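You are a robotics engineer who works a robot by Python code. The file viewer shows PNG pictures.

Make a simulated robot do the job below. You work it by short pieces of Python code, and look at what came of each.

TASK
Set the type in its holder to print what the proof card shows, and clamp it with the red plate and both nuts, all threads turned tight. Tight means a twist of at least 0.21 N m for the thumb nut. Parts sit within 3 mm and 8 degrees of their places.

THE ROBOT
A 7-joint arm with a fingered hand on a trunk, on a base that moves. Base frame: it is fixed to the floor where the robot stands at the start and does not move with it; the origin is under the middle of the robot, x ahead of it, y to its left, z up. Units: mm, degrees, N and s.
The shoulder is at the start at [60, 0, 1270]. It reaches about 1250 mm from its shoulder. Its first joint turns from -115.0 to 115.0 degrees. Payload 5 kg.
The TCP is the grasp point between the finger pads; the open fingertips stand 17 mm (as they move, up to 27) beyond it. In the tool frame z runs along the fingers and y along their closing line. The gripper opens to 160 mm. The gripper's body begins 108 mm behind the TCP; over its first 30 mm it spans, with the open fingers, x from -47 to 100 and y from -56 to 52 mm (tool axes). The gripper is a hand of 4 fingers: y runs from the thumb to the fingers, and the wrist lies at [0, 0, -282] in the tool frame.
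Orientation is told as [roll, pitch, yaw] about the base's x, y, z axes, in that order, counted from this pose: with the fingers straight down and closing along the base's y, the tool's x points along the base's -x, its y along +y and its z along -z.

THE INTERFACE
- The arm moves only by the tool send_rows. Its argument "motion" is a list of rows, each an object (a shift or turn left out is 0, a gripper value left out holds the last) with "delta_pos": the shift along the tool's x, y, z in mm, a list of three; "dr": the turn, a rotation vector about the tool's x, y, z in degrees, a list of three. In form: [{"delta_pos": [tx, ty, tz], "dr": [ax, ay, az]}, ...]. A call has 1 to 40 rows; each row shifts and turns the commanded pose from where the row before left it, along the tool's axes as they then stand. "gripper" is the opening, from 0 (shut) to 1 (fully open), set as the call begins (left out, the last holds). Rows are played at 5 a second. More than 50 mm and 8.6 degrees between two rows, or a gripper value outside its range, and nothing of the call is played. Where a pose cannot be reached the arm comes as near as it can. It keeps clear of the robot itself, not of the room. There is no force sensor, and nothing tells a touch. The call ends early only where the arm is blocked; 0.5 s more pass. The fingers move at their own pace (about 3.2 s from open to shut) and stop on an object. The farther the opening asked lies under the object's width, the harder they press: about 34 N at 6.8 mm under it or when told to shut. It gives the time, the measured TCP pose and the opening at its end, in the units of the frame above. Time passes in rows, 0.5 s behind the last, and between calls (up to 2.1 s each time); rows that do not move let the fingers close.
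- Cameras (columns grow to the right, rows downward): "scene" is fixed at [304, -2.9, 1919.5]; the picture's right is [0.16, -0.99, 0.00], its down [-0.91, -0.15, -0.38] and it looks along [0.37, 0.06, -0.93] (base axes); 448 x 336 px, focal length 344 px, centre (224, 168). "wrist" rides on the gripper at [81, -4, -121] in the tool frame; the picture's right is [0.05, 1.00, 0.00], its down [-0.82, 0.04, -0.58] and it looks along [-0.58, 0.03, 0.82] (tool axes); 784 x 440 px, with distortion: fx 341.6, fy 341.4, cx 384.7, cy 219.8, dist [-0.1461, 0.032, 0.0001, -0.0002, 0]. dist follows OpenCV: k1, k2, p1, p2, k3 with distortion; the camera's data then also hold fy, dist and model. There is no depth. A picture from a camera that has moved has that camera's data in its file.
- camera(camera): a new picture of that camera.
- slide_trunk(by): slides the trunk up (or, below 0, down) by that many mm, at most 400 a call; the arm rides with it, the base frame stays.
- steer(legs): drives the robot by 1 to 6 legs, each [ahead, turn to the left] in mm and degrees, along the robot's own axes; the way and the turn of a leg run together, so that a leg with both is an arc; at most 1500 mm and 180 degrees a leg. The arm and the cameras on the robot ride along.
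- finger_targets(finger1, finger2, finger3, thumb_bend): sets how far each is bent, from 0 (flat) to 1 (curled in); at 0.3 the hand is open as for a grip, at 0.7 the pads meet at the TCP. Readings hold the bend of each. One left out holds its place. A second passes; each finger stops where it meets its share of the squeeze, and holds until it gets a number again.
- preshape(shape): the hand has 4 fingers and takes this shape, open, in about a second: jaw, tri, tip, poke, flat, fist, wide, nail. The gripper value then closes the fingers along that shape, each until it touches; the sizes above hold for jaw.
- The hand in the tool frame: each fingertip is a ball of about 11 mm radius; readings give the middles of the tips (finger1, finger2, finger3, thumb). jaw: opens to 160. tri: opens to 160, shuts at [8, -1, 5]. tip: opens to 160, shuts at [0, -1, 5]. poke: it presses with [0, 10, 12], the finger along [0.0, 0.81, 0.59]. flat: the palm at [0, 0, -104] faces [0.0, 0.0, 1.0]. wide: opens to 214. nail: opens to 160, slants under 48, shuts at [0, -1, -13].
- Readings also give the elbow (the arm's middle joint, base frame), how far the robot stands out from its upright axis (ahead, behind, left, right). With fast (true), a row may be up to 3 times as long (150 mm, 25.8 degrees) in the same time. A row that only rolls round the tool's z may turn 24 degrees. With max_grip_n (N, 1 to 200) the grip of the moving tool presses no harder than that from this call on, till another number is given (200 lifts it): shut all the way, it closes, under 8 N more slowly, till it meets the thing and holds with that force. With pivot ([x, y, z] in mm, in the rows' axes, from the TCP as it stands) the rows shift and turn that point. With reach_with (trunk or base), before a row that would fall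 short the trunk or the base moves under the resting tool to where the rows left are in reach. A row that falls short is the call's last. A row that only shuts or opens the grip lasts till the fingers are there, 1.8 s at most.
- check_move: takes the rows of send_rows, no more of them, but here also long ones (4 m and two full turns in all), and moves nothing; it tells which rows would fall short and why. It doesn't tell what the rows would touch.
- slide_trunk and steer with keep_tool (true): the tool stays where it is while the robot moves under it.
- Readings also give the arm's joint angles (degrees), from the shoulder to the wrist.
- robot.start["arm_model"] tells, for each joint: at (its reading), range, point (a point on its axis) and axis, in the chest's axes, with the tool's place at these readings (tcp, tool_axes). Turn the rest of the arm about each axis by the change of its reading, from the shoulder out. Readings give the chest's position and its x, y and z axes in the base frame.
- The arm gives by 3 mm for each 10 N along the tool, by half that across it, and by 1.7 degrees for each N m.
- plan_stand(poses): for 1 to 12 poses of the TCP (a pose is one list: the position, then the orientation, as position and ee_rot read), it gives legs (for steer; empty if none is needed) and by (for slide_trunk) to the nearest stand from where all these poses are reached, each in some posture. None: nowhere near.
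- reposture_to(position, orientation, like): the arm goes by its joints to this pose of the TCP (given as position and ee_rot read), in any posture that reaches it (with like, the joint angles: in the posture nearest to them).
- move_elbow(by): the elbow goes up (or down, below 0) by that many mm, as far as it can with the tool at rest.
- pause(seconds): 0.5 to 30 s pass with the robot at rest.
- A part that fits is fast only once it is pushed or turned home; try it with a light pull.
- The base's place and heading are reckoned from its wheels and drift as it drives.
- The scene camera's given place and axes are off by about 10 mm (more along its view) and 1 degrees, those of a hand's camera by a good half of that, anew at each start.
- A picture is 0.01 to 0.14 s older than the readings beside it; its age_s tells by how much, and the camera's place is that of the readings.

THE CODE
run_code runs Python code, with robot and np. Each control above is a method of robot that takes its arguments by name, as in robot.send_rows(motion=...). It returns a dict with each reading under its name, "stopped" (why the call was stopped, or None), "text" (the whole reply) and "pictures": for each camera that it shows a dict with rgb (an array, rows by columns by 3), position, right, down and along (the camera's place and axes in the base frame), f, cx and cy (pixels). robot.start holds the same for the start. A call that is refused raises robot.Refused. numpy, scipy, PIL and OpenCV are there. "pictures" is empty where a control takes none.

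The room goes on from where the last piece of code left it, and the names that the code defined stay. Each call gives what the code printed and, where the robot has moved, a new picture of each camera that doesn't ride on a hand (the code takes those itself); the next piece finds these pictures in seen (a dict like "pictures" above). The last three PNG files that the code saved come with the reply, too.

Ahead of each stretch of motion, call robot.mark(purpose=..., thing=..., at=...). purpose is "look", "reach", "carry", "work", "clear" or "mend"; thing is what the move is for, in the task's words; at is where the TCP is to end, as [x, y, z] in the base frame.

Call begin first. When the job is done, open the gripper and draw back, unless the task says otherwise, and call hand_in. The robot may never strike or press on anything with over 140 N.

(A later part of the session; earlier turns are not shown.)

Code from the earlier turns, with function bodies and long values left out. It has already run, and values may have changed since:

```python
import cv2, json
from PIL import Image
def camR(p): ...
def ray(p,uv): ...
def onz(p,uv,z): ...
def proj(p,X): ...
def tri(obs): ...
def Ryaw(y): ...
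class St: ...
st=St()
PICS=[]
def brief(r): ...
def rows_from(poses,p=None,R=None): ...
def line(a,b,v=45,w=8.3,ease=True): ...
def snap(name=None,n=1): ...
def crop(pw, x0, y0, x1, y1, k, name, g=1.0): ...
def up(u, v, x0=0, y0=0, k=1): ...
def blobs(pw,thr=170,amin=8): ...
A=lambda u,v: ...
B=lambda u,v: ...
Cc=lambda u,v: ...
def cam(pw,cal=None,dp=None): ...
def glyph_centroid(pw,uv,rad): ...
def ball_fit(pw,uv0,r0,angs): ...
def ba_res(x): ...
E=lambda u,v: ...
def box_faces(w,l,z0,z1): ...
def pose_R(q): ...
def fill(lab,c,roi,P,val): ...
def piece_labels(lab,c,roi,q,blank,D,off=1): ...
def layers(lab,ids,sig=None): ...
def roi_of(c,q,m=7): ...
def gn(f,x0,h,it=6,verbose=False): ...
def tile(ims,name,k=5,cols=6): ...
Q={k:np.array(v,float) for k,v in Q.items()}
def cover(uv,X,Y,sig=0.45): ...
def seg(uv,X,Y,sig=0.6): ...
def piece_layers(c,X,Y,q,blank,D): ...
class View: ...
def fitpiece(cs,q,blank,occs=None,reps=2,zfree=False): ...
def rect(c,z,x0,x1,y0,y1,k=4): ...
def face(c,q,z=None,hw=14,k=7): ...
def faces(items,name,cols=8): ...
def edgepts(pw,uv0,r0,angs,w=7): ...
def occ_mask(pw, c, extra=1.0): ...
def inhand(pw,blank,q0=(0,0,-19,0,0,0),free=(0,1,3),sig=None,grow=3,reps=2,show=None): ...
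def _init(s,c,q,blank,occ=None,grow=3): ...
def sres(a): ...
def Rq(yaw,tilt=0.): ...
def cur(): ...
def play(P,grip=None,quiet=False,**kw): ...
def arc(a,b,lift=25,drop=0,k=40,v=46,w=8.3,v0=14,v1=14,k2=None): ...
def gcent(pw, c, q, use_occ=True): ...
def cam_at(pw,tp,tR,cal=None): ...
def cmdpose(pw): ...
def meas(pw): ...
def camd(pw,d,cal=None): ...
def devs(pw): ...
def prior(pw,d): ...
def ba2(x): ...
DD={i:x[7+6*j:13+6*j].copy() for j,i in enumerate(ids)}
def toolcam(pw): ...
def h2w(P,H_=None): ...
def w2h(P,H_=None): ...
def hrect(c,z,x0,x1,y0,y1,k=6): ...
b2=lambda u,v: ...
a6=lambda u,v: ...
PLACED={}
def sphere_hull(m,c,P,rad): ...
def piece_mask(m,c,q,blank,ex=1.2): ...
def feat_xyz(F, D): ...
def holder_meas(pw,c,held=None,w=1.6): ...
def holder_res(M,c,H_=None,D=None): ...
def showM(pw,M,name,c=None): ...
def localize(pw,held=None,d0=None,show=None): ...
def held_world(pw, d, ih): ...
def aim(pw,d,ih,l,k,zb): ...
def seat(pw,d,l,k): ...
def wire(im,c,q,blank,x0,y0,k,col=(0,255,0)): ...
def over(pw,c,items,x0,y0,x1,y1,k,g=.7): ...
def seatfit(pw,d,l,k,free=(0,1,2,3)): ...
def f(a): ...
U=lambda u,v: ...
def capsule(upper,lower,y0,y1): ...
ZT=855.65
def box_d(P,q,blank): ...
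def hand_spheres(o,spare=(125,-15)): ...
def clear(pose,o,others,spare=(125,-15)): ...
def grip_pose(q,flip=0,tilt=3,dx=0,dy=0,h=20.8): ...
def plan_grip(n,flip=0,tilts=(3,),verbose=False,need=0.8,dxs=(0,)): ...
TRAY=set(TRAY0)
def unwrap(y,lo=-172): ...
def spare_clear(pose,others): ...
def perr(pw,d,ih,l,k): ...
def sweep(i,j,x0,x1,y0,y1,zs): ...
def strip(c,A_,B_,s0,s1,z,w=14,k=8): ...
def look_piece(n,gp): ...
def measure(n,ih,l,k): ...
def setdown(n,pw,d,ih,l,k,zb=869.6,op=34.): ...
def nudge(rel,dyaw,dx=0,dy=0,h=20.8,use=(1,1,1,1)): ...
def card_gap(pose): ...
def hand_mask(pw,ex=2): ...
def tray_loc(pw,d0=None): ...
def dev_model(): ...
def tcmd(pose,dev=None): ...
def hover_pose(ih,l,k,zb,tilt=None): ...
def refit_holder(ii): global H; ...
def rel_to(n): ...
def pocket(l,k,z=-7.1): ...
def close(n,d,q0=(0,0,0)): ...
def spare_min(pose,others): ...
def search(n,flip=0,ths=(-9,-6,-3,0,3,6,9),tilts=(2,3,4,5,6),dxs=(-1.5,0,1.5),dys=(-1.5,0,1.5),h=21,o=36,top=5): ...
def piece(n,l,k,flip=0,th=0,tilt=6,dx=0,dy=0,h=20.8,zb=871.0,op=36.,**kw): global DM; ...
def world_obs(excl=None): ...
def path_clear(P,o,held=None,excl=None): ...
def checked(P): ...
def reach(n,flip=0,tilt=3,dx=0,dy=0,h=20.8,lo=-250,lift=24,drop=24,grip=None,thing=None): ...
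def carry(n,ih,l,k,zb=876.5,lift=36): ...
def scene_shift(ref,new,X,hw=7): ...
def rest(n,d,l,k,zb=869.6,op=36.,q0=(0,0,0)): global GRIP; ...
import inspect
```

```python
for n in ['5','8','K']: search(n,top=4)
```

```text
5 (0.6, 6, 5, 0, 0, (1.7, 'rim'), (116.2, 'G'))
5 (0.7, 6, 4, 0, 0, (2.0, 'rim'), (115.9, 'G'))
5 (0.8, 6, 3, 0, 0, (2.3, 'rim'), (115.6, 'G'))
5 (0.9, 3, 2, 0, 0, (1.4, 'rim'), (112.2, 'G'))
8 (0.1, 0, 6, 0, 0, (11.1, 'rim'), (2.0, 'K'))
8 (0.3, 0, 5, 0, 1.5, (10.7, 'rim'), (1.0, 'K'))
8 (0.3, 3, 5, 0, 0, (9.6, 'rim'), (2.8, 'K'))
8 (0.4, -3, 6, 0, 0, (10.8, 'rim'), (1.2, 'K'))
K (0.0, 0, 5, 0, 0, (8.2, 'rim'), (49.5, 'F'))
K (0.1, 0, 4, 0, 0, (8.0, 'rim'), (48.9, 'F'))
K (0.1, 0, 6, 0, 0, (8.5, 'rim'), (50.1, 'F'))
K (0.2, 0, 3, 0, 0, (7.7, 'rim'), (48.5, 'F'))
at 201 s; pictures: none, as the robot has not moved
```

```python
ok,ih=piece('5',2,7,th=6,tilt=4,h=20.9,zb=871.0)
```

```text
5 [654.33  -9.46 876.55  15.36   4.  ] [(1.9, 'rim'), (57.8, 'G'), (108.4, 'P')] (115.9, 'G')
path (11.9, '3@', 1) 13
t 203.6 pos [653.5, -9.2, 876.9] rot [4.1, -0.1, 15.0] w 35.5 stop None | cmd [653.01 -10.26 876.27] 15.36 | j [20.2, 50.3, 21.6, 111.8, -31.5, 24.7, -81.7]
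pic 91
tray loc [ 0.53  0.31 -0.13  0.09 -0.02 -0.25] {'G': 0.5} read [0.49 1.06 0.63] cam [ 1.    1.88 -0.41]
piece [653.93  -9.85 855.65  10.08] 0.67 was [654.33  -9.46 855.65   9.36] rel to tool [  0.39  -0.01 -20.49] dyaw -5.02
t 204.9 pos [653.4, -8.9, 876.5] rot [4.1, -0.1, 15.0] w 25.5 stop None | cmd [653.01 -10.26 876.27] 15.36 | j [20.1, 50.2, 21.5, 111.9, -31.5, 24.6, -81.6]
[0.13, 0.64, 0.13, 0.63] [[30.1, 110.7, -4.2], [0.6, 22.0, 5.2], [-29.7, 111.4, -3.7], [0.4, -25.2, 4.3]]
pic 92
tray loc [ 0.46  0.46 -0.46  0.07 -0.04 -0.27] {'G': 0.5} read [0.39 1.36 0.23] cam [ 0.97  2.12 -0.78]
in hand [  0.53  -0.52 -20.16  -4.56   0.     0.  ] 0.66 free [  1.01   0.21 -20.16  -3.26   2.31  -1.16] 0.65
path (11.3, '3@', 12) 14
t 208.2 pos [437.9, 300.9, 898.2] rot [3.8, 0.0, -47.4] w 25.2 stop None | cmd [435.94 299.54 896.24] -47.44 | j [-36.9, 39.5, 1.8, 131.7, -10.8, 5.2, 6.4]
pic 93
loc [ 0.29  1.78  0.82 -0.31  0.11  0.02] sd [0.07 0.06 0.18] n [146, 38, 16] mad 0.08 read [1.96 1.36 1.96] cam [0.99 2.97 0.24]
in hand [  0.48  -0.2  -20.16  -4.47   0.     0.  ] 0.74 err [ -0.58  -0.14 876.9 ]
piece at [436.36 300.72 876.9 ] err(holder axes) [-0.58 -0.14] yaw err 0.1 lean [-0.18  0.27]
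t 209.0 pos [438.0, 300.0, 891.6] rot [3.8, 0.0, -47.4] w 25.2 stop None | cmd [436.41 299.17 890.34] -47.54 | j [-36.9, 40.2, 1.6, 131.6, -10.9, 4.5, 6.4]
pic 94
loc [ 0.35  1.08  1.16 -0.3   0.16  0.16] sd [0.07 0.06 0.17] n [147, 37, 16] mad 0.1 read [1.59 0.83 1.26] cam [2.01 0.96 1.27]
in hand [  0.49  -0.18 -20.16  -4.43   0.     0.  ] 0.7 err [  0.58  -0.37 871.35]
t 210.5 pos [438.2, 300.4, 891.4] rot [3.8, 0.0, -47.4] w 35.6 stop None | cmd [436.41 299.17 890.34] -47.54 | j [-37.0, 40.3, 1.6, 131.6, -10.9, 4.5, 6.4]
pic 95
loc [ 0.47  1.49  0.96 -0.32  0.13  0.14] sd [0.06 0.05 0.17] n [157, 38, 8] mad 0.07 read [1.79 1.23 1.06] cam [2.23 1.38 1.08]
SEAT [-0.03 -0.13 -0.4   0.04  0.    0.    1.16] [-0.25 -0.16  0.    0.01  0.    0.    1.17]
ok True
at 210 s; pictures: scene, r_5.png, g_5.png, s_5.png
```

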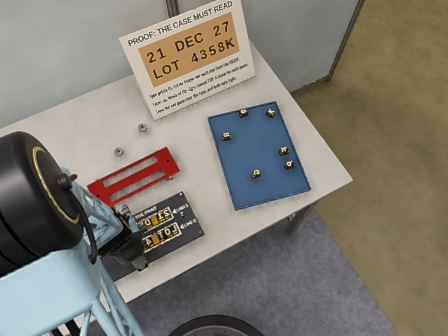

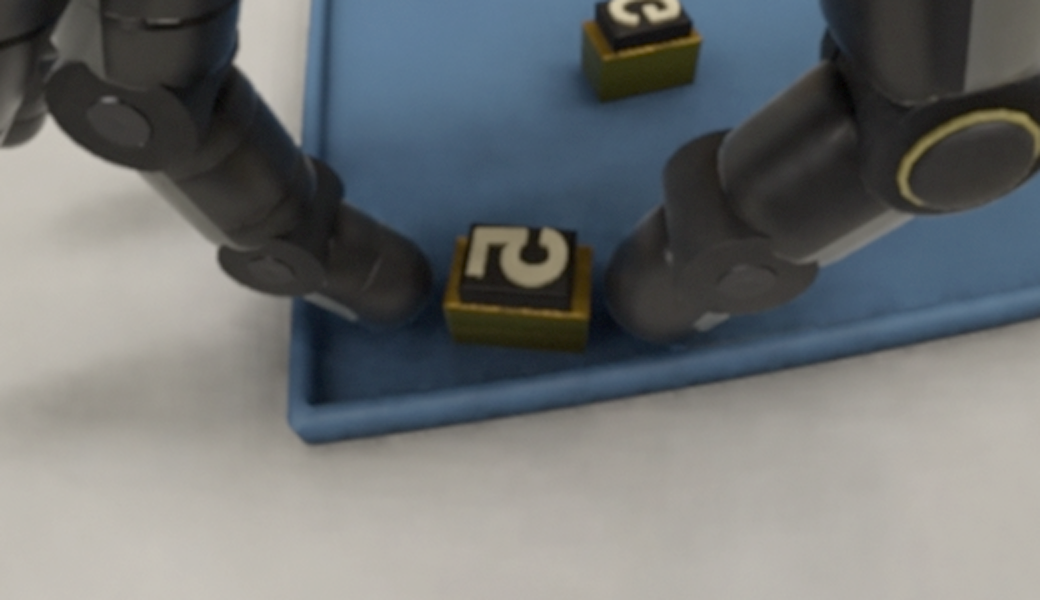

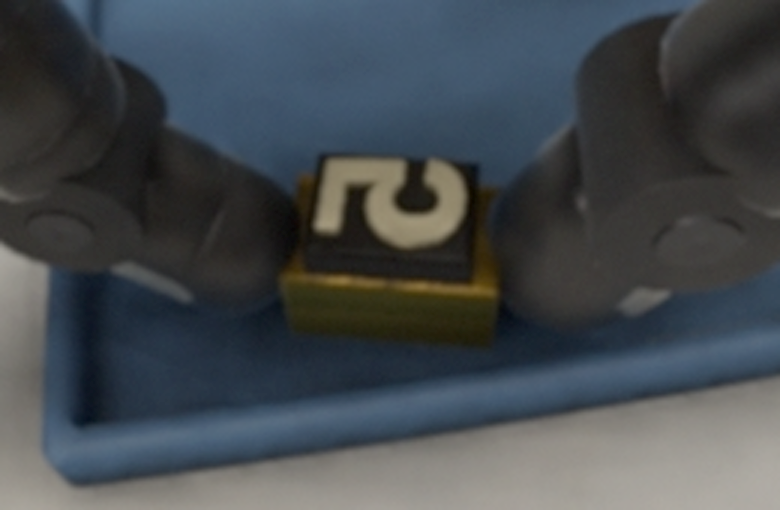

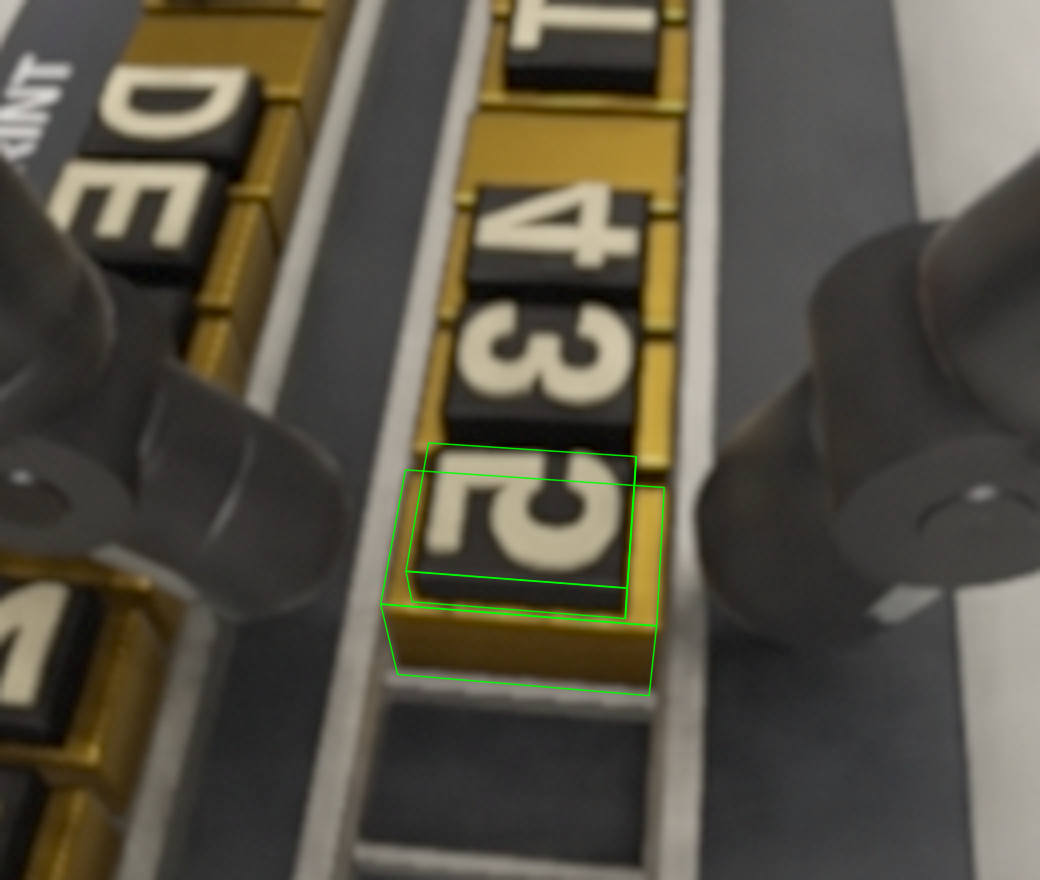

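```python
ok,ih=piece('8',2,8,th=2,tilt=6,h=20.8,zb=871.2)
```

```text
8 [ 968.     57.01  876.45 -147.34    6.  ] [(10.2, 'rim'), (23.1, 'K'), (51.3, 'R')] (3.1, 'K')
path (10.0, '5@', 1) 18
t 214.5 pos [968.6, 54.2, 877.3] rot [6.0, -0.2, -147.6] w 35.9 stop None | cmd [967.62  53.55 875.75] -147.34 | j [-12.8, 74.0, -19.0, 50.9, 15.6, 54.7, 56.4]
pic 96
tray loc [ 0.41  0.8   1.46 -0.12  0.25 -0.22] {'F': 0.2} read [0.98 0.65 1.55] cam [0.25 0.97 2.27]
piece [968.76  56.38 855.65 210.84] 0.8 was [968.    57.01 855.65 210.66] rel to tool [ -1.7   -1.32 -21.56] dyaw -1.6
t 215.8 pos [968.6, 54.6, 876.9] rot [6.1, -0.1, -147.5] w 24.8 stop None | cmd [967.62  53.55 875.75] -147.34 | j [-12.9, 73.9, -19.0, 51.1, 15.6, 54.4, 56.4]
[0.13, 0.64, 0.13, 0.63] [[29.6, 110.8, -3.3], [0.0, 21.0, 5.9], [-30.3, 110.8, -3.6], [0.5, -25.8, 3.9]]
pic 97
no signs
in hand [ -1.68  -0.05 -21.    -1.35   0.     0.  ] 0.79 free [  1.37   0.34 -21.    -0.8    1.12  -8.91] 0.73
CHECK GRIP
at 216 s; pictures: scene, r_8.png, g_8.png
```

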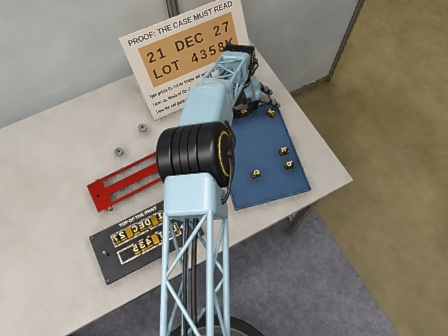

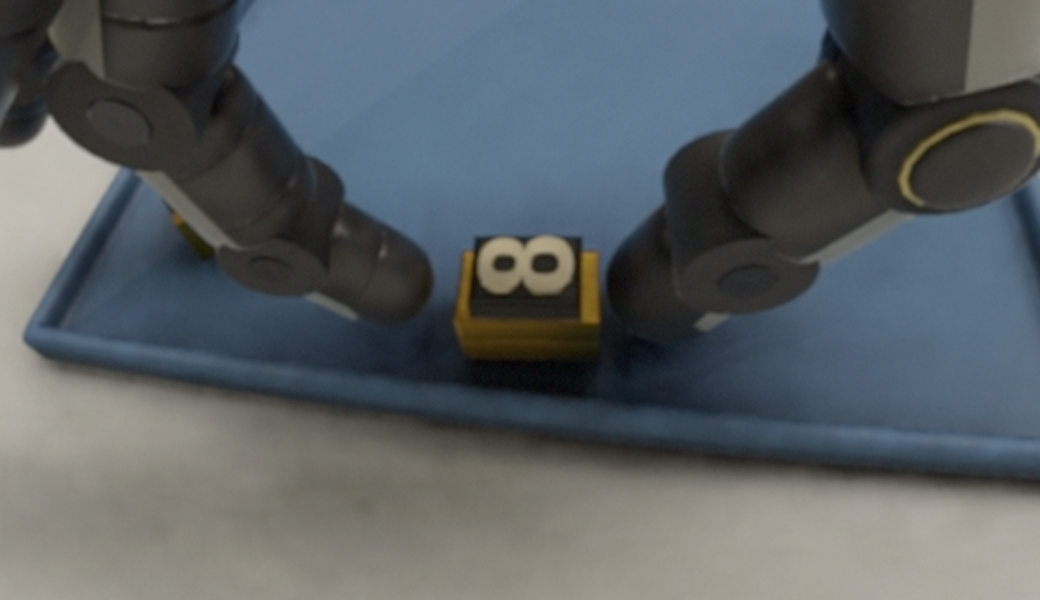

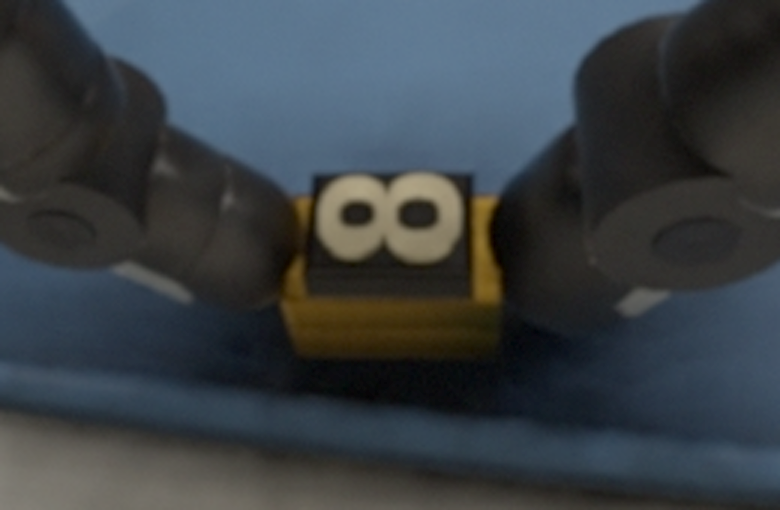

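```python
for i,pw in enumerate(PICS):
    if 'w' in pw and 18<pw['w']<31 and pw['cmd'][0]>620:
        d=DD.get(i)
        if d is None: continue
        c=camd(pw,d); p0,Rc=cmdpose(pw)
        T=pw['tips']@Rc.T+p0+d[:3]
        T2=pw['tips']@pw['tR'].T+pw['tp']
        nxt=PICS[i+1]['w'] if i+1<len(PICS) else None
        print(i,np.round(pw['cmd'],1),pw['w'],'finger/thumb z',np.round(T[[1,3],2]-ZT,1),np.round(T2[[1,3],2]-ZT,1),'next w',nxt, np.round(PICS[i+1]['cmd'][:2]) if nxt else '')
```

```text
5 [803.6 -32.  874.5   6.5] 27.5 finger/thumb z [12.6 14.9] [12.8 15. ] next w 27.1 [561. 242.]
11 [768.5 -66.6 886.4  43.6   3. ] 20.4 finger/thumb z [25.4 26.2] [25.9 26.8] next w 13.6 [543. 252.]
13 [768.8 -67.6 897.6  44.3   3. ] 29.6 finger/thumb z [36.3 36.7] [37.6 38. ] next w 29.8 [777. -75.]
14 [776.9 -74.6 883.4  44.    3. ] 29.8 finger/thumb z [23.1 22.2] [23.4 22.3] next w 25.2 [776. -73.]
24 [672.1 -51.1 877.6 -55.5   3. ] 25.1 finger/thumb z [18.3 16.7] [19.6 18.1] next w 25.1 [531. 269.]
29 [ 692.5  -81.4  874.9 -169.7    6. ] 27.7 finger/thumb z [17.5 13.8] [18.6 15.1] next w 27.0 [519. 285.]
34 [ 839.3   67.9  875.4 -119.1    6. ] 27.8 finger/thumb z [16.9 13.1] [19.  15.4] next w 27.7 [505. 301.]
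39 [ 925.    97.9  875.4 -155.     6. ] 25.4 finger/thumb z [16.3 13.2] [16.6 13.7] next w 25.3 [492. 318.]
44 [891.8 -53.7 876.5   4.8   6. ] 25.6 finger/thumb z [17.5 13.7] [17.7 13.8] next w 25.7 [481. 334.]
49 [696.6  -1.2 876.6  42.1   2. ] 27.0 finger/thumb z [15.8 15.1] [16.  15.2] next w 26.8 [466. 352.]
55 [908.   40.8 874.9  91.5   2. ] 27.4 finger/thumb z [14.7 14.1] [14.4 13.7] next w 27.4 [455. 367.]
60 [ 726.5   25.5  876.7 -128.1    6. ] 27.6 finger/thumb z [16.6 13.1] [17.7 14.1] next w 26.9 [513. 202.]
65 [922.7  -5.7 876.3   6.8   5. ] 26.1 finger/thumb z [15.9 13.3] [16.  13.6] next w 26.1 [500. 217.]
70 [859.2   2.  876.1  65.6   5. ] 25.7 finger/thumb z [17.1 14.6] [17.3 14.8] next w 25.8 [486. 233.]
75 [ 729.5 -169.2  877.1  -83.2    3. ] 26.7 finger/thumb z [18.7 18.4] [18.5 18.3] next w 26.7 [474. 251.]
80 [ 781.5   45.6  875.6 -196.6    5. ] 27.7 finger/thumb z [16.9 14.6] [17.1 14.7] next w 27.7 [461. 266.]
85 [ 720.5 -124.9  875.6  -48.6    2. ] 28.3 finger/thumb z [19.2 19.8] [21.  22.1] next w 36.5 [ 734. -113.]
87 [ 732.1 -115.2  874.8  -49.     5. ] 26.1 finger/thumb z [17.2 15.2] [17.1 15.3] next w 25.7 [449. 283.]
92 [653.  -10.3 876.3  15.4   4. ] 25.5 finger/thumb z [16.5 14.1] [17.2 14.8] next w 25.2 [436. 300.]
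97 [ 967.6   53.5  875.8 -147.3    6. ] 24.8 finger/thumb z [17.3 14.4] [17.6 14.6] next w None
at 216 s; pictures: none, as the robot has not moved
```

```python
def finish(n,ih,l,k,zb=871.2,op=36.):
    pw,d,ih2,er=carry(n,ih,l,k)
    if np.abs(ih2-ih)[[0,1,3]].max()>1.8: print('SHIFTED'); crop(pw,280,130,540,360,5,'c.png',0.7); return False,ih2
    ok,pw,d,ih=setdown(n,pw,d,ih2,l,k,zb,op)
    if (l,k) not in PLACED and perr(pw,d,ih,l,k)[2]<zb+2 and np.abs(perr(pw,d,ih,l,k)[:2]).max()<2.5: ok,pw,d,ih=setdown(n,pw,d,ih,l,k,zb,op)
    print('ok',ok); return ok,ih
ok,ih=finish('8',ih,2,8)
```

```text
path (7.6, '5@', 17) 19
t 220.1 pos [428.5, 314.5, 897.9] rot [5.6, -0.1, -50.9] w 24.7 stop None | cmd [424.28 313.99 897.03] -50.64 | j [-40.5, 39.3, 0.2, 132.7, -9.0, 2.3, 10.5]
pic 98
loc [ 3.    0.77  0.09 -0.29  0.21 -0.23] sd [0.09 0.07 0.22] n [144, 38, 8] mad 0.08 read [4.22 0.51 0.87] cam [4.03 0.88 0.38]
in hand [ -1.84   0.1  -21.    -1.46   0.     0.  ] 1.11 err [  1.9    1.28 876.12]
piece at [426.12 316.14 876.12] err(holder axes) [1.9  1.28] yaw err -0.34 lean [-0.1   0.34]
t 220.8 pos [424.8, 315.7, 893.0] rot [6.1, -0.3, -50.4] w 24.7 stop None | cmd [422.1  314.7  892.11] -50.3 | j [-41.7, 39.9, -0.6, 133.1, -8.9, 0.9, 10.6]
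pic 99
loc [ 1.68  1.85  0.3  -0.2  -0.28 -0.09] sd [0.08 0.07 0.22] n [144, 38, 0] mad 0.07 read [2.7  1.   0.89] cam [2.08 2.53 0.5 ]
in hand [ -1.88   0.12 -21.    -1.36   0.     0.  ] 1.0 err [ -1.63  -0.21 871.4 ]
NOT RELEASED
piece at [422.77 318.01 871.4 ] err(holder axes) [-1.63 -0.21] yaw err 0.25 lean [-0.33 -0.1 ]
t 221.4 pos [425.7, 314.8, 892.2] rot [6.1, -0.3, -50.4] w 24.7 stop None | cmd [423.27 313.55 891.91] -50.55 | j [-41.5, 39.9, -0.5, 133.2, -9.0, 0.8, 10.5]
pic 100
loc [ 1.41  1.38  0.27 -0.19 -0.26  0.14] sd [0.08 0.07 0.21] n [143, 38, 8] mad 0.09 read [2.43 1.25 0.29] cam [ 3.09  2.44 -0.53]
in hand [ -1.87   0.06 -21.    -1.51   0.     0.  ] 0.92 err [  0.21  -0.56 871.17]
t 222.9 pos [425.7, 315.0, 892.1] rot [6.1, -0.3, -50.4] w 35.0 stop None | cmd [423.27 313.55 891.91] -50.55 | j [-41.5, 39.9, -0.6, 133.1, -9.0, 0.8, 10.5]
pic 101
loc [ 1.36  1.55  0.28 -0.19 -0.25  0.15] sd [0.08 0.07 0.2 ] n [158, 38, 0] mad 0.07 read [2.43 1.45 0.19] cam [ 3.13  2.64 -0.61]
SEAT [-0.37  0.43  0.53  0.01  0.    0.    1.12] [-0.09  0.48  0.    0.    0.    0.    1.1 ]
ok True
at 223 s; pictures: scene, c.png, s_8.png
```

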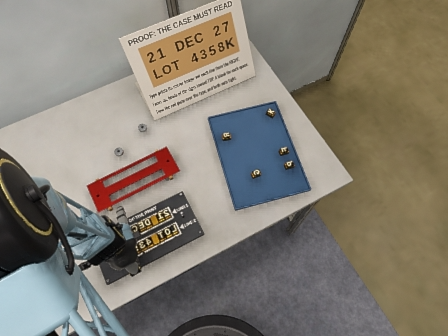

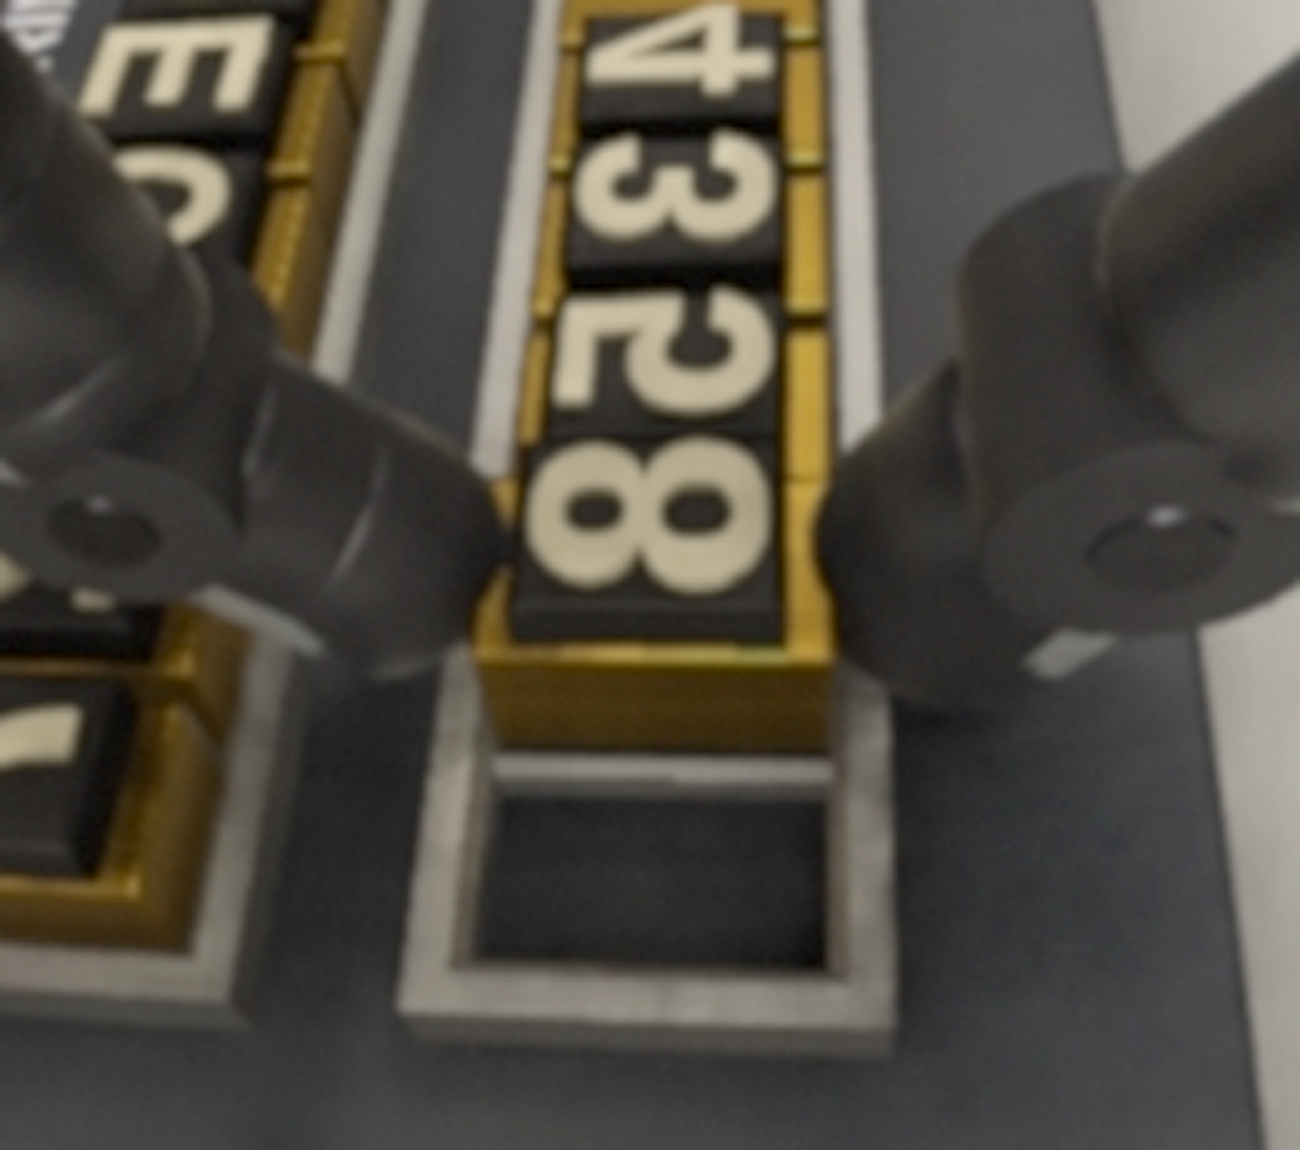

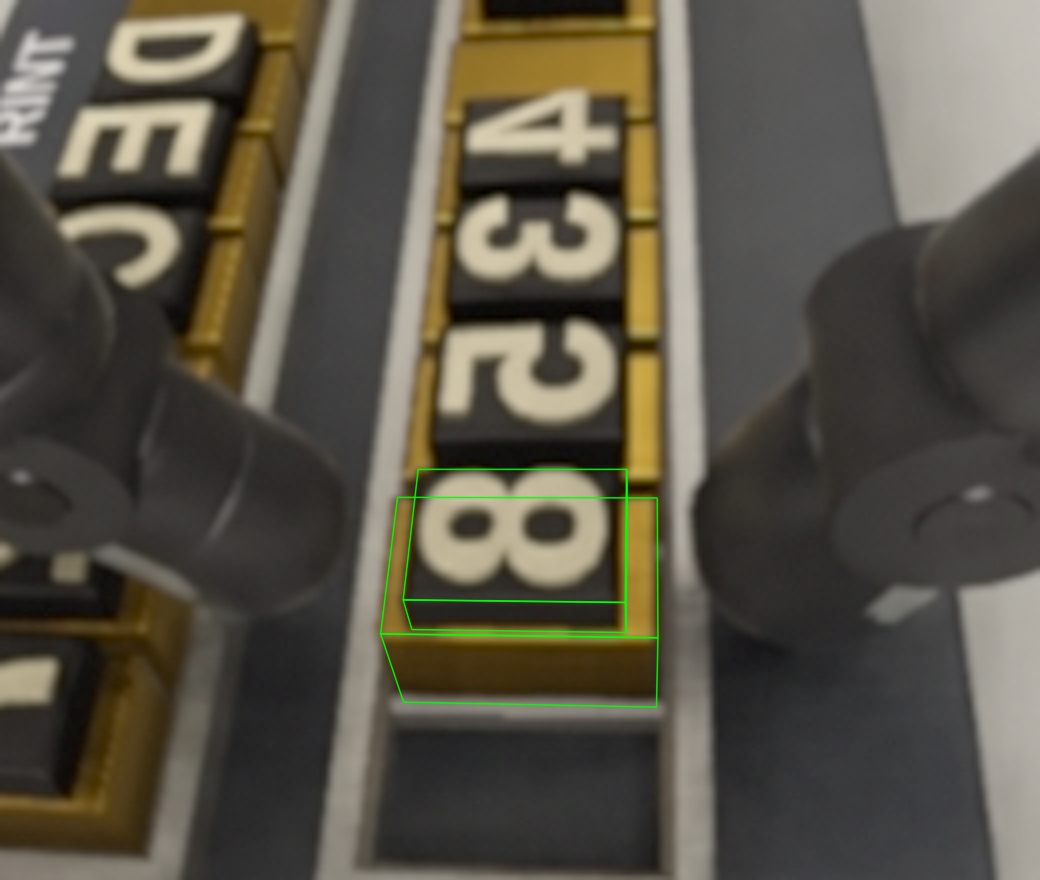

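```python
ok,ih=piece('K',2,9,th=0,tilt=4,h=20.6,zb=871.2)
```

```text
K [ 985.42  -39.2   876.25 -205.13    4.  ] [(7.7, 'rim'), (52.4, 'F'), (91.5, 'P')] (48.8, 'F')
path (10.7, 'K', 19) 22
t 227.8 pos [983.7, -40.6, 877.2] rot [3.9, 0.2, 154.7] w 35.0 stop None | cmd [984.4  -40.78 874.8 ] -205.13 | j [-8.0, 82.0, -32.2, 36.6, 30.7, 68.1, 104.8]
pic 102
no signs
piece [985.42 -40.17 855.65 154.58] 1.04 was [985.42 -39.2  855.65 154.87] rel to tool [ -1.61  -0.91 -20.46] dyaw 0.05
t 229.1 pos [983.6, -40.5, 876.7] rot [3.9, 0.2, 154.7] w 25.2 stop None | cmd [984.4  -40.78 874.8 ] -205.13 | j [-8.0, 81.9, -32.2, 36.8, 30.7, 67.9, 104.7]
[0.14, 0.64, 0.16, 0.63] [[30.0, 111.4, -4.8], [-0.4, 21.8, 5.9], [-29.6, 106.4, -0.5], [0.3, -26.1, 4.0]]
pic 103
no signs
in hand [ -1.83   0.15 -20.04  -0.48   0.     0.  ] 0.74 free [ -1.75   0.33 -20.04  -0.26   0.43  -0.2 ] 0.74
path (10.2, '8@', 21) 23
t 234.2 pos [411.4, 331.5, 898.1] rot [3.9, 0.2, -51.8] w 25.0 stop None | cmd [411.03 330.24 896.2 ] -51.51 | j [-42.9, 39.3, 0.6, 131.8, -6.8, 4.9, 11.8]
pic 104
loc [ 0.16  1.1   1.44  0.17  0.11 -0.25] sd [0.11 0.1  0.26] n [148, 33, 0] mad 0.07 read [0.37 1.26 1.9 ] cam [0.79 1.83 1.35]
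in hand [ -2.23   0.23 -20.04   0.24   0.     0.  ] 0.75 err [ -0.63  -0.9  877.61]
piece at [409.95 333.29 877.61] err(holder axes) [-0.63 -0.9 ] yaw err 0.46 lean [ 0.2  -0.02]
t 235.0 pos [413.4, 331.7, 891.8] rot [4.0, 0.2, -51.9] w 25.0 stop None | cmd [412.13 330.3  889.79] -51.97 | j [-42.9, 40.2, 0.5, 131.5, -6.8, 4.3, 11.9]
pic 105
loc [0.02 1.72 1.66 0.12 0.1  0.14] sd [0.12 0.11 0.25] n [150, 18, 0] mad 0.06 read [1.27 1.4  2.01] cam [-0.36  1.41  1.96]
in hand [ -2.25   0.24 -20.04   0.14   0.     0.  ] 0.92 err [ -0.58   0.29 871.42]
t 236.5 pos [414.0, 331.7, 891.9] rot [4.0, 0.2, -51.9] w 35.9 stop None | cmd [412.13 330.3  889.79] -51.97 | j [-42.8, 40.3, 0.5, 131.5, -6.8, 4.2, 11.8]
pic 106
loc [0.66 1.22 0.87 0.05 0.16 0.14] sd [0.12 0.12 0.24] n [158, 9, 0] mad 0.06 read [1.87 1.4  2.11] cam [2.03 0.45 0.78]
SEAT [ 0.17  0.62 -0.69  0.22  0.    0.    1.18] [-0.19  0.58  0.    0.15  0.    0.    1.2 ]
ok True
at 236 s; pictures: scene, r_K.png, g_K.png, s_K.png
```

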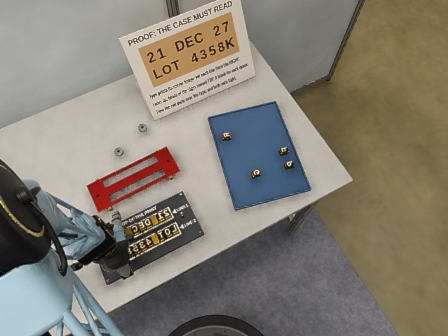

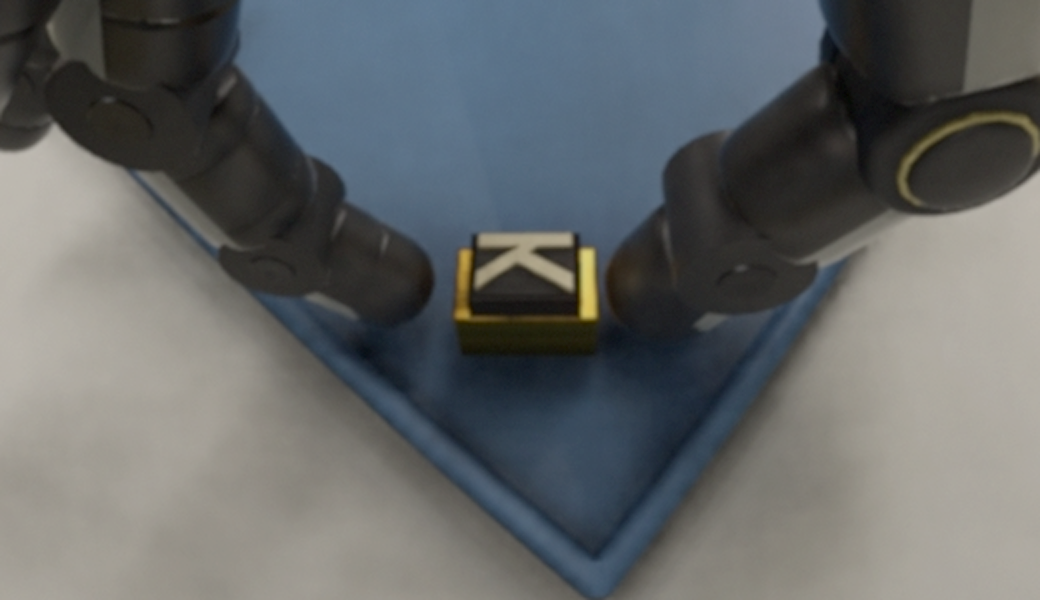

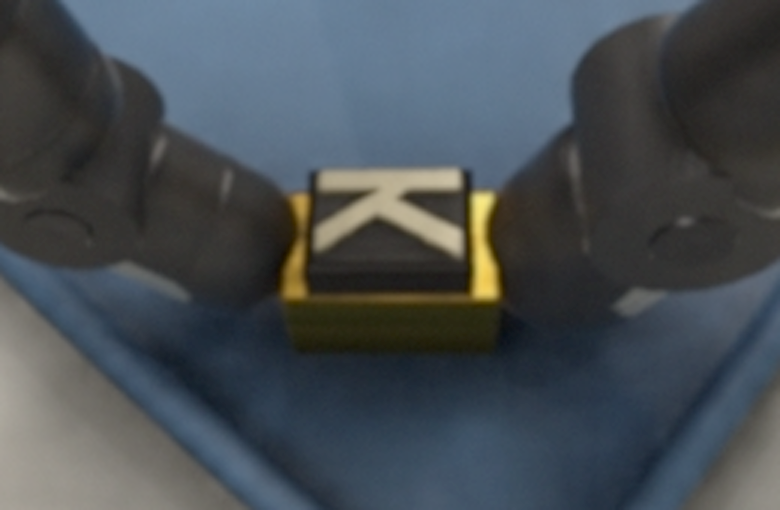

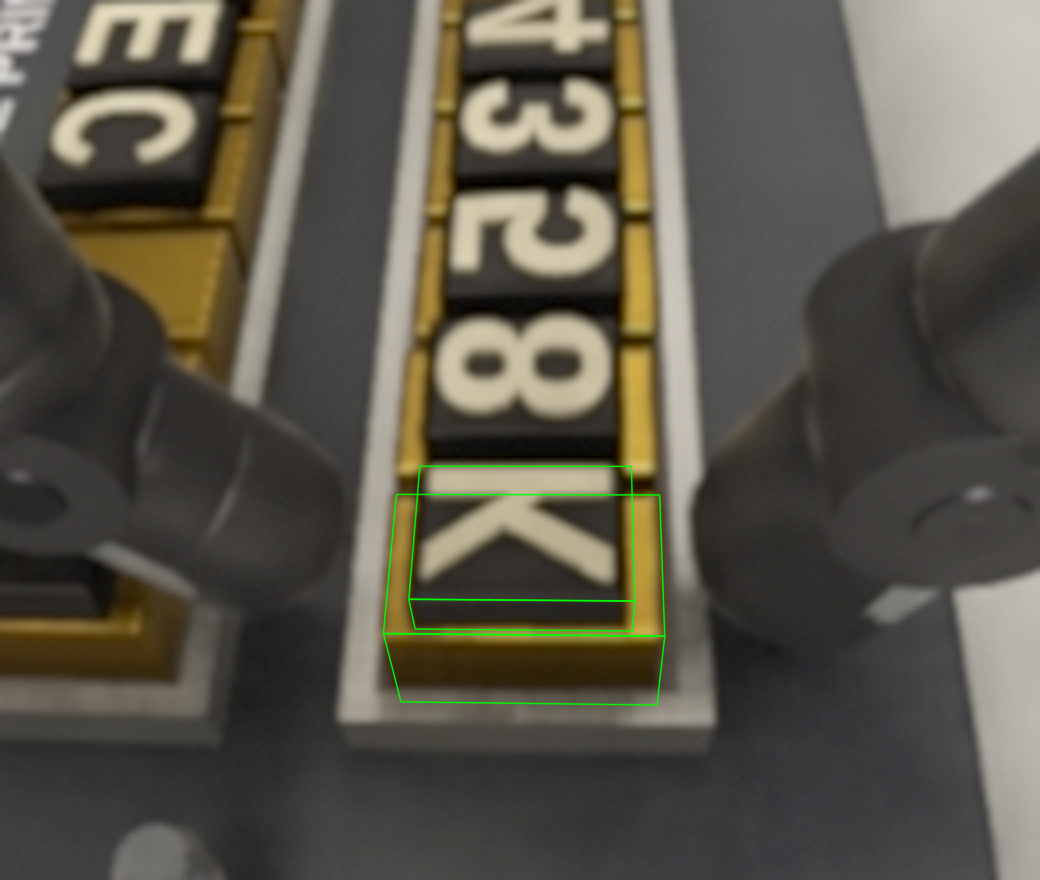

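```python
pw=PICS[-1]
Image.fromarray(pw['rgb'][::-1,::-1]).resize((1568,880),Image.BICUBIC).save('a.png')
ims=[robot.camera(camera='scene')['pictures']['scene']['rgb'].astype(np.float32) for i in range(8)]
SC=np.clip(np.mean(ims,0)+.5,0,255).astype(np.uint8)
Image.fromarray(cv2.resize(SC[105:235,70:200],None,fx=9,fy=9,interpolation=cv2.INTER_CUBIC)).save('b.png')
# which pictures see the plate / nuts?
for i,p in enumerate(PICS):
    d=DD.get(i,np.zeros(6)); c=camd(p,d)
    X=np.array([[584,478,876],[742,281,876],[750,458,866],[855,402,866]])
    cc=(X-c['position'])@camR(c); uv=proj(c,X)
    vis=[(cc[j,2]>20 and np.hypot(*(cc[j,:2]/cc[j,2]))<1.7 and 0<uv[j,0]<784 and 0<uv[j,1]<440) for j in range(4)]
    if any(vis): print(i,np.round(p['cmd'][:4]),[np.round(uv[j]).tolist() if vis[j] else None for j in range(4)])
```

```text
0 [ 578. -270. 1191.    0.] [None, [704.0, 197.0], [778.0, 203.0], [718.0, 246.0]]
1 [ 690.  -90. 1075.    6.] [None, [681.0, 190.0], [772.0, 210.0], [693.0, 263.0]]
2 [ 690.  -90. 1075.    6.] [None, [683.0, 191.0], [775.0, 211.0], [694.0, 263.0]]
3 [775. -42. 985.   8.] [None, [760.0, 163.0], None, [751.0, 267.0]]
6 [561. 242. 928. -53.] [None, [601.0, 263.0], None, None]
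7 [556. 236. 895. -52.] [None, [632.0, 300.0], None, None]
8 [555. 235. 888. -52.] [None, [639.0, 305.0], None, None]
9 [555. 235. 888. -52.] [None, [637.0, 306.0], None, None]
10 [769. -68. 907.  44.] [None, [628.0, 373.0], [651.0, 408.0], [569.0, 429.0]]
11 [769. -67. 886.  44.] [None, [643.0, 391.0], [665.0, 422.0], None]
12 [543. 252. 908. -52.] [None, [602.0, 295.0], None, [770.0, 256.0]]
13 [769. -68. 898.  44.] [None, [636.0, 381.0], [658.0, 415.0], [574.0, 436.0]]
14 [777. -75. 883.  44.] [None, [652.0, 393.0], [671.0, 424.0], None]
15 [776. -73. 877.  43.] [None, [658.0, 398.0], [678.0, 428.0], None]
16 [776. -73. 891.  43.] [None, [650.0, 385.0], [671.0, 417.0], [585.0, 439.0]]
17 [543. 252. 897. -51.] [None, [605.0, 310.0], None, [776.0, 273.0]]
18 [543. 252. 890. -51.] [None, [611.0, 318.0], None, None]
19 [543. 252. 890. -51.] [None, [609.0, 317.0], None, None]
25 [531. 269. 897. -51.] [None, [594.0, 327.0], None, [761.0, 286.0]]
26 [531. 268. 891. -51.] [None, [600.0, 332.0], None, [770.0, 291.0]]
27 [531. 268. 891. -51.] [None, [600.0, 333.0], None, [769.0, 291.0]]
30 [519. 285. 896. -52.] [None, [582.0, 334.0], [783.0, 183.0], [735.0, 286.0]]
31 [519. 285. 891. -51.] [None, [580.0, 341.0], [783.0, 192.0], [733.0, 294.0]]
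32 [519. 285. 891. -51.] [None, [579.0, 341.0], [782.0, 192.0], [732.0, 294.0]]
35 [505. 301. 895. -51.] [[763.0, 8.0], [568.0, 350.0], [756.0, 213.0], [715.0, 305.0]]
36 [506. 300. 888. -51.] [None, [574.0, 357.0], [770.0, 218.0], [724.0, 310.0]]
37 [506. 300. 888. -51.] [None, [572.0, 357.0], [768.0, 217.0], [722.0, 310.0]]
40 [492. 318. 895. -52.] [[734.0, 56.0], [561.0, 363.0], [742.0, 233.0], [705.0, 317.0]]
41 [493. 318. 889. -52.] [[746.0, 57.0], [564.0, 368.0], [748.0, 237.0], [710.0, 322.0]]
42 [493. 318. 889. -52.] [[743.0, 59.0], [563.0, 368.0], [746.0, 237.0], [708.0, 322.0]]
45 [481. 334. 895. -51.] [[708.0, 104.0], [548.0, 377.0], [721.0, 257.0], [689.0, 333.0]]
46 [482. 333. 890. -52.] [[717.0, 100.0], [553.0, 378.0], [729.0, 256.0], [695.0, 333.0]]
47 [482. 333. 890. -52.] [[719.0, 100.0], [553.0, 380.0], [730.0, 257.0], [696.0, 334.0]]
48 [697.  -1. 877.  42.] [[779.0, 400.0], [568.0, 414.0], None, None]
49 [697.  -1. 877.  42.] [[779.0, 400.0], [568.0, 414.0], None, None]
50 [466. 352. 903. -59.] [[713.0, 106.0], [582.0, 377.0], [762.0, 251.0], [737.0, 330.0]]
51 [467. 352. 892. -59.] [[727.0, 115.0], [584.0, 388.0], [773.0, 261.0], [744.0, 340.0]]
52 [466. 350. 891. -59.] [[735.0, 111.0], [589.0, 388.0], [781.0, 259.0], [750.0, 338.0]]
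53 [466. 350. 891. -59.] [[733.0, 110.0], [589.0, 387.0], [779.0, 258.0], [750.0, 337.0]]
54 [908.  42. 877.  93.] [None, [533.0, 427.0], None, None]
55 [908.  41. 875.  92.] [None, [541.0, 428.0], None, None]
56 [455. 367. 895. -58.] [[703.0, 152.0], [574.0, 395.0], [749.0, 278.0], [725.0, 349.0]]
57 [454. 367. 890. -58.] [[713.0, 158.0], [576.0, 401.0], [756.0, 284.0], [730.0, 355.0]]
58 [454. 367. 890. -58.] [[712.0, 157.0], [576.0, 401.0], [756.0, 284.0], [730.0, 355.0]]
61 [513. 202. 896. -47.] [None, [652.0, 292.0], None, None]
62 [512. 202. 890. -47.] [None, [657.0, 298.0], None, None]
63 [512. 202. 890. -47.] [None, [656.0, 297.0], None, None]
66 [500. 217. 895. -53.] [None, [666.0, 294.0], None, None]
67 [500. 216. 890. -52.] [None, [671.0, 300.0], None, None]
68 [500. 216. 890. -52.] [None, [671.0, 299.0], None, None]
69 [859.   2. 876.  66.] [[719.0, 413.0], [612.0, 391.0], [591.0, 440.0], None]
70 [859.   2. 876.  66.] [[719.0, 411.0], [613.0, 390.0], [592.0, 439.0], None]
71 [486. 233. 897. -52.] [None, [652.0, 314.0], None, None]
72 [486. 233. 893. -52.] [None, [656.0, 317.0], None, None]
73 [486. 233. 893. -52.] [None, [655.0, 317.0], None, None]
76 [474. 251. 899. -53.] [None, [649.0, 332.0], None, None]
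77 [474. 251. 894. -54.] [None, [655.0, 334.0], None, None]
78 [474. 251. 894. -54.] [None, [655.0, 334.0], None, None]
79 [ 781.   46.  876. -197.] [None, [36.0, 350.0], None, None]
80 [ 781.   46.  876. -197.] [None, [37.0, 350.0], None, None]
81 [461. 266. 896. -51.] [None, [626.0, 345.0], None, [766.0, 303.0]]
82 [461. 266. 891. -51.] [None, [628.0, 350.0], None, [769.0, 309.0]]
83 [461. 266. 891. -51.] [None, [628.0, 351.0], None, [769.0, 309.0]]
88 [449. 283. 897. -52.] [None, [616.0, 357.0], None, [753.0, 316.0]]
89 [450. 282. 893. -52.] [None, [619.0, 360.0], None, [759.0, 318.0]]
90 [450. 282. 893. -52.] [None, [619.0, 360.0], None, [758.0, 317.0]]
91 [653. -10. 876.  15.] [None, [670.0, 363.0], [763.0, 368.0], [657.0, 413.0]]
92 [653. -10. 876.  15.] [None, [670.0, 364.0], [763.0, 368.0], [657.0, 413.0]]
93 [436. 300. 896. -47.] [None, [585.0, 385.0], [761.0, 282.0], [715.0, 353.0]]
94 [436. 299. 890. -48.] [None, [588.0, 390.0], [768.0, 287.0], [720.0, 357.0]]
95 [436. 299. 890. -48.] [None, [588.0, 390.0], [768.0, 287.0], [720.0, 357.0]]
98 [424. 314. 897. -51.] [[763.0, 141.0], [590.0, 379.0], [754.0, 269.0], [716.0, 338.0]]
99 [422. 315. 892. -50.] [[764.0, 152.0], [588.0, 383.0], [751.0, 276.0], [713.0, 343.0]]
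100 [423. 314. 892. -51.] [[767.0, 149.0], [589.0, 382.0], [754.0, 274.0], [714.0, 342.0]]
101 [423. 314. 892. -51.] [[767.0, 150.0], [589.0, 383.0], [753.0, 275.0], [714.0, 342.0]]
104 [411. 330. 896. -52.] [[753.0, 176.0], [590.0, 394.0], [755.0, 291.0], [719.0, 356.0]]
105 [412. 330. 890. -52.] [[762.0, 181.0], [592.0, 399.0], [761.0, 296.0], [723.0, 360.0]]
106 [412. 330. 890. -52.] [[765.0, 180.0], [593.0, 400.0], [763.0, 296.0], [725.0, 361.0]]
at 236 s; pictures: a.png, b.png
```

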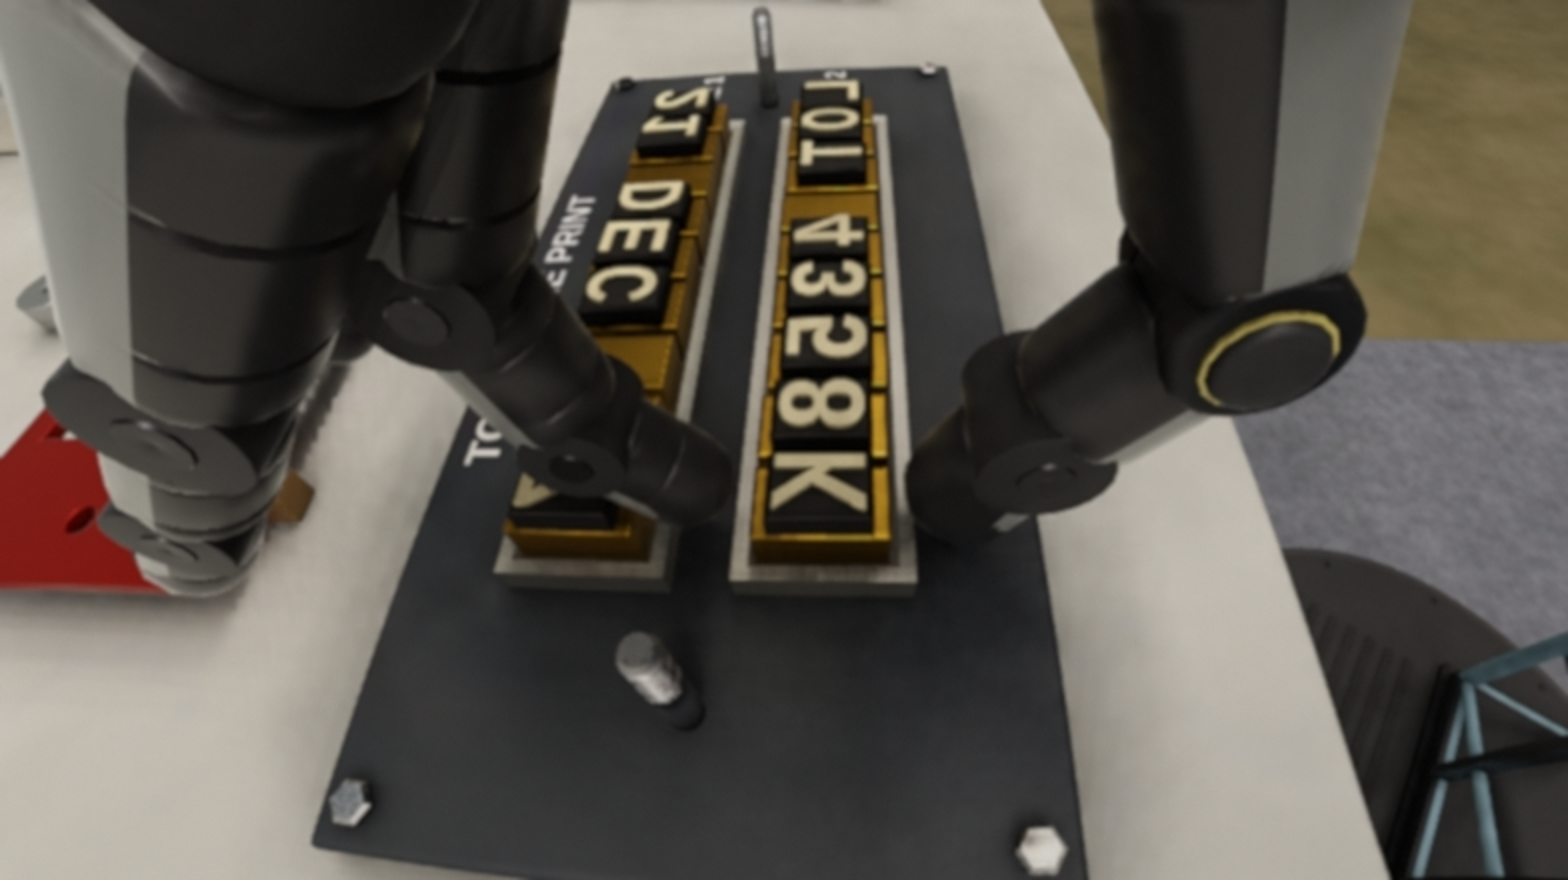

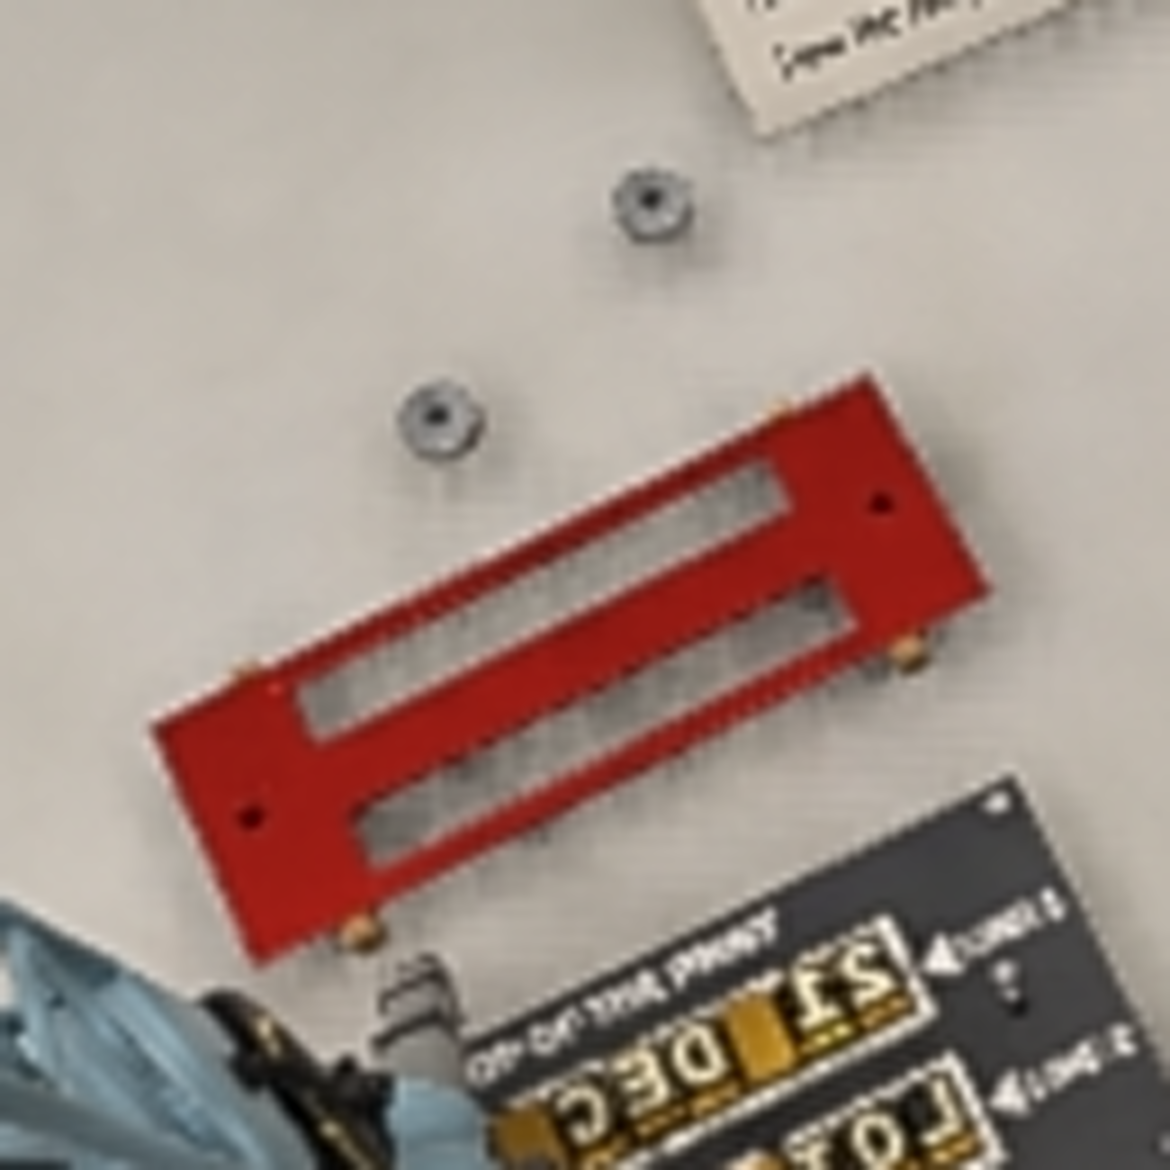

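```python
def tile(idx,box,k,name,cols=2,g=0.8):
    ims=[]
    for i in idx:
        x0,y0,x1,y1=box if not isinstance(box,dict) else box[i]
        im=PICS[i]['rgb'][::-1,::-1][y0:y1,x0:x1]; im=cv2.resize(im,None,fx=k,fy=k,interpolation=cv2.INTER_CUBIC)
        im=(255*(im/255.)**g).astype(np.uint8); cv2.putText(im,str(i),(5,25),0,0.9,(0,255,0),2); ims.append(im)
    while len(ims)%cols: ims.append(np.zeros_like(ims[0]))
    Image.fromarray(np.vstack([np.hstack(ims[i:i+cols]) for i in range(0,len(ims),cols)])).save(name)
tile([0,1],(0,130,200,350),4,'a.png')
tile([6,12,30,35,45,56],(0,0,260,440),2,'b.png',cols=3)
tile([79,91],{79:(584,0,784,200),91:(0,0,200,200)},4,'c.png')
```

```text
at 236 s; pictures: a.png, b.png, c.png
```

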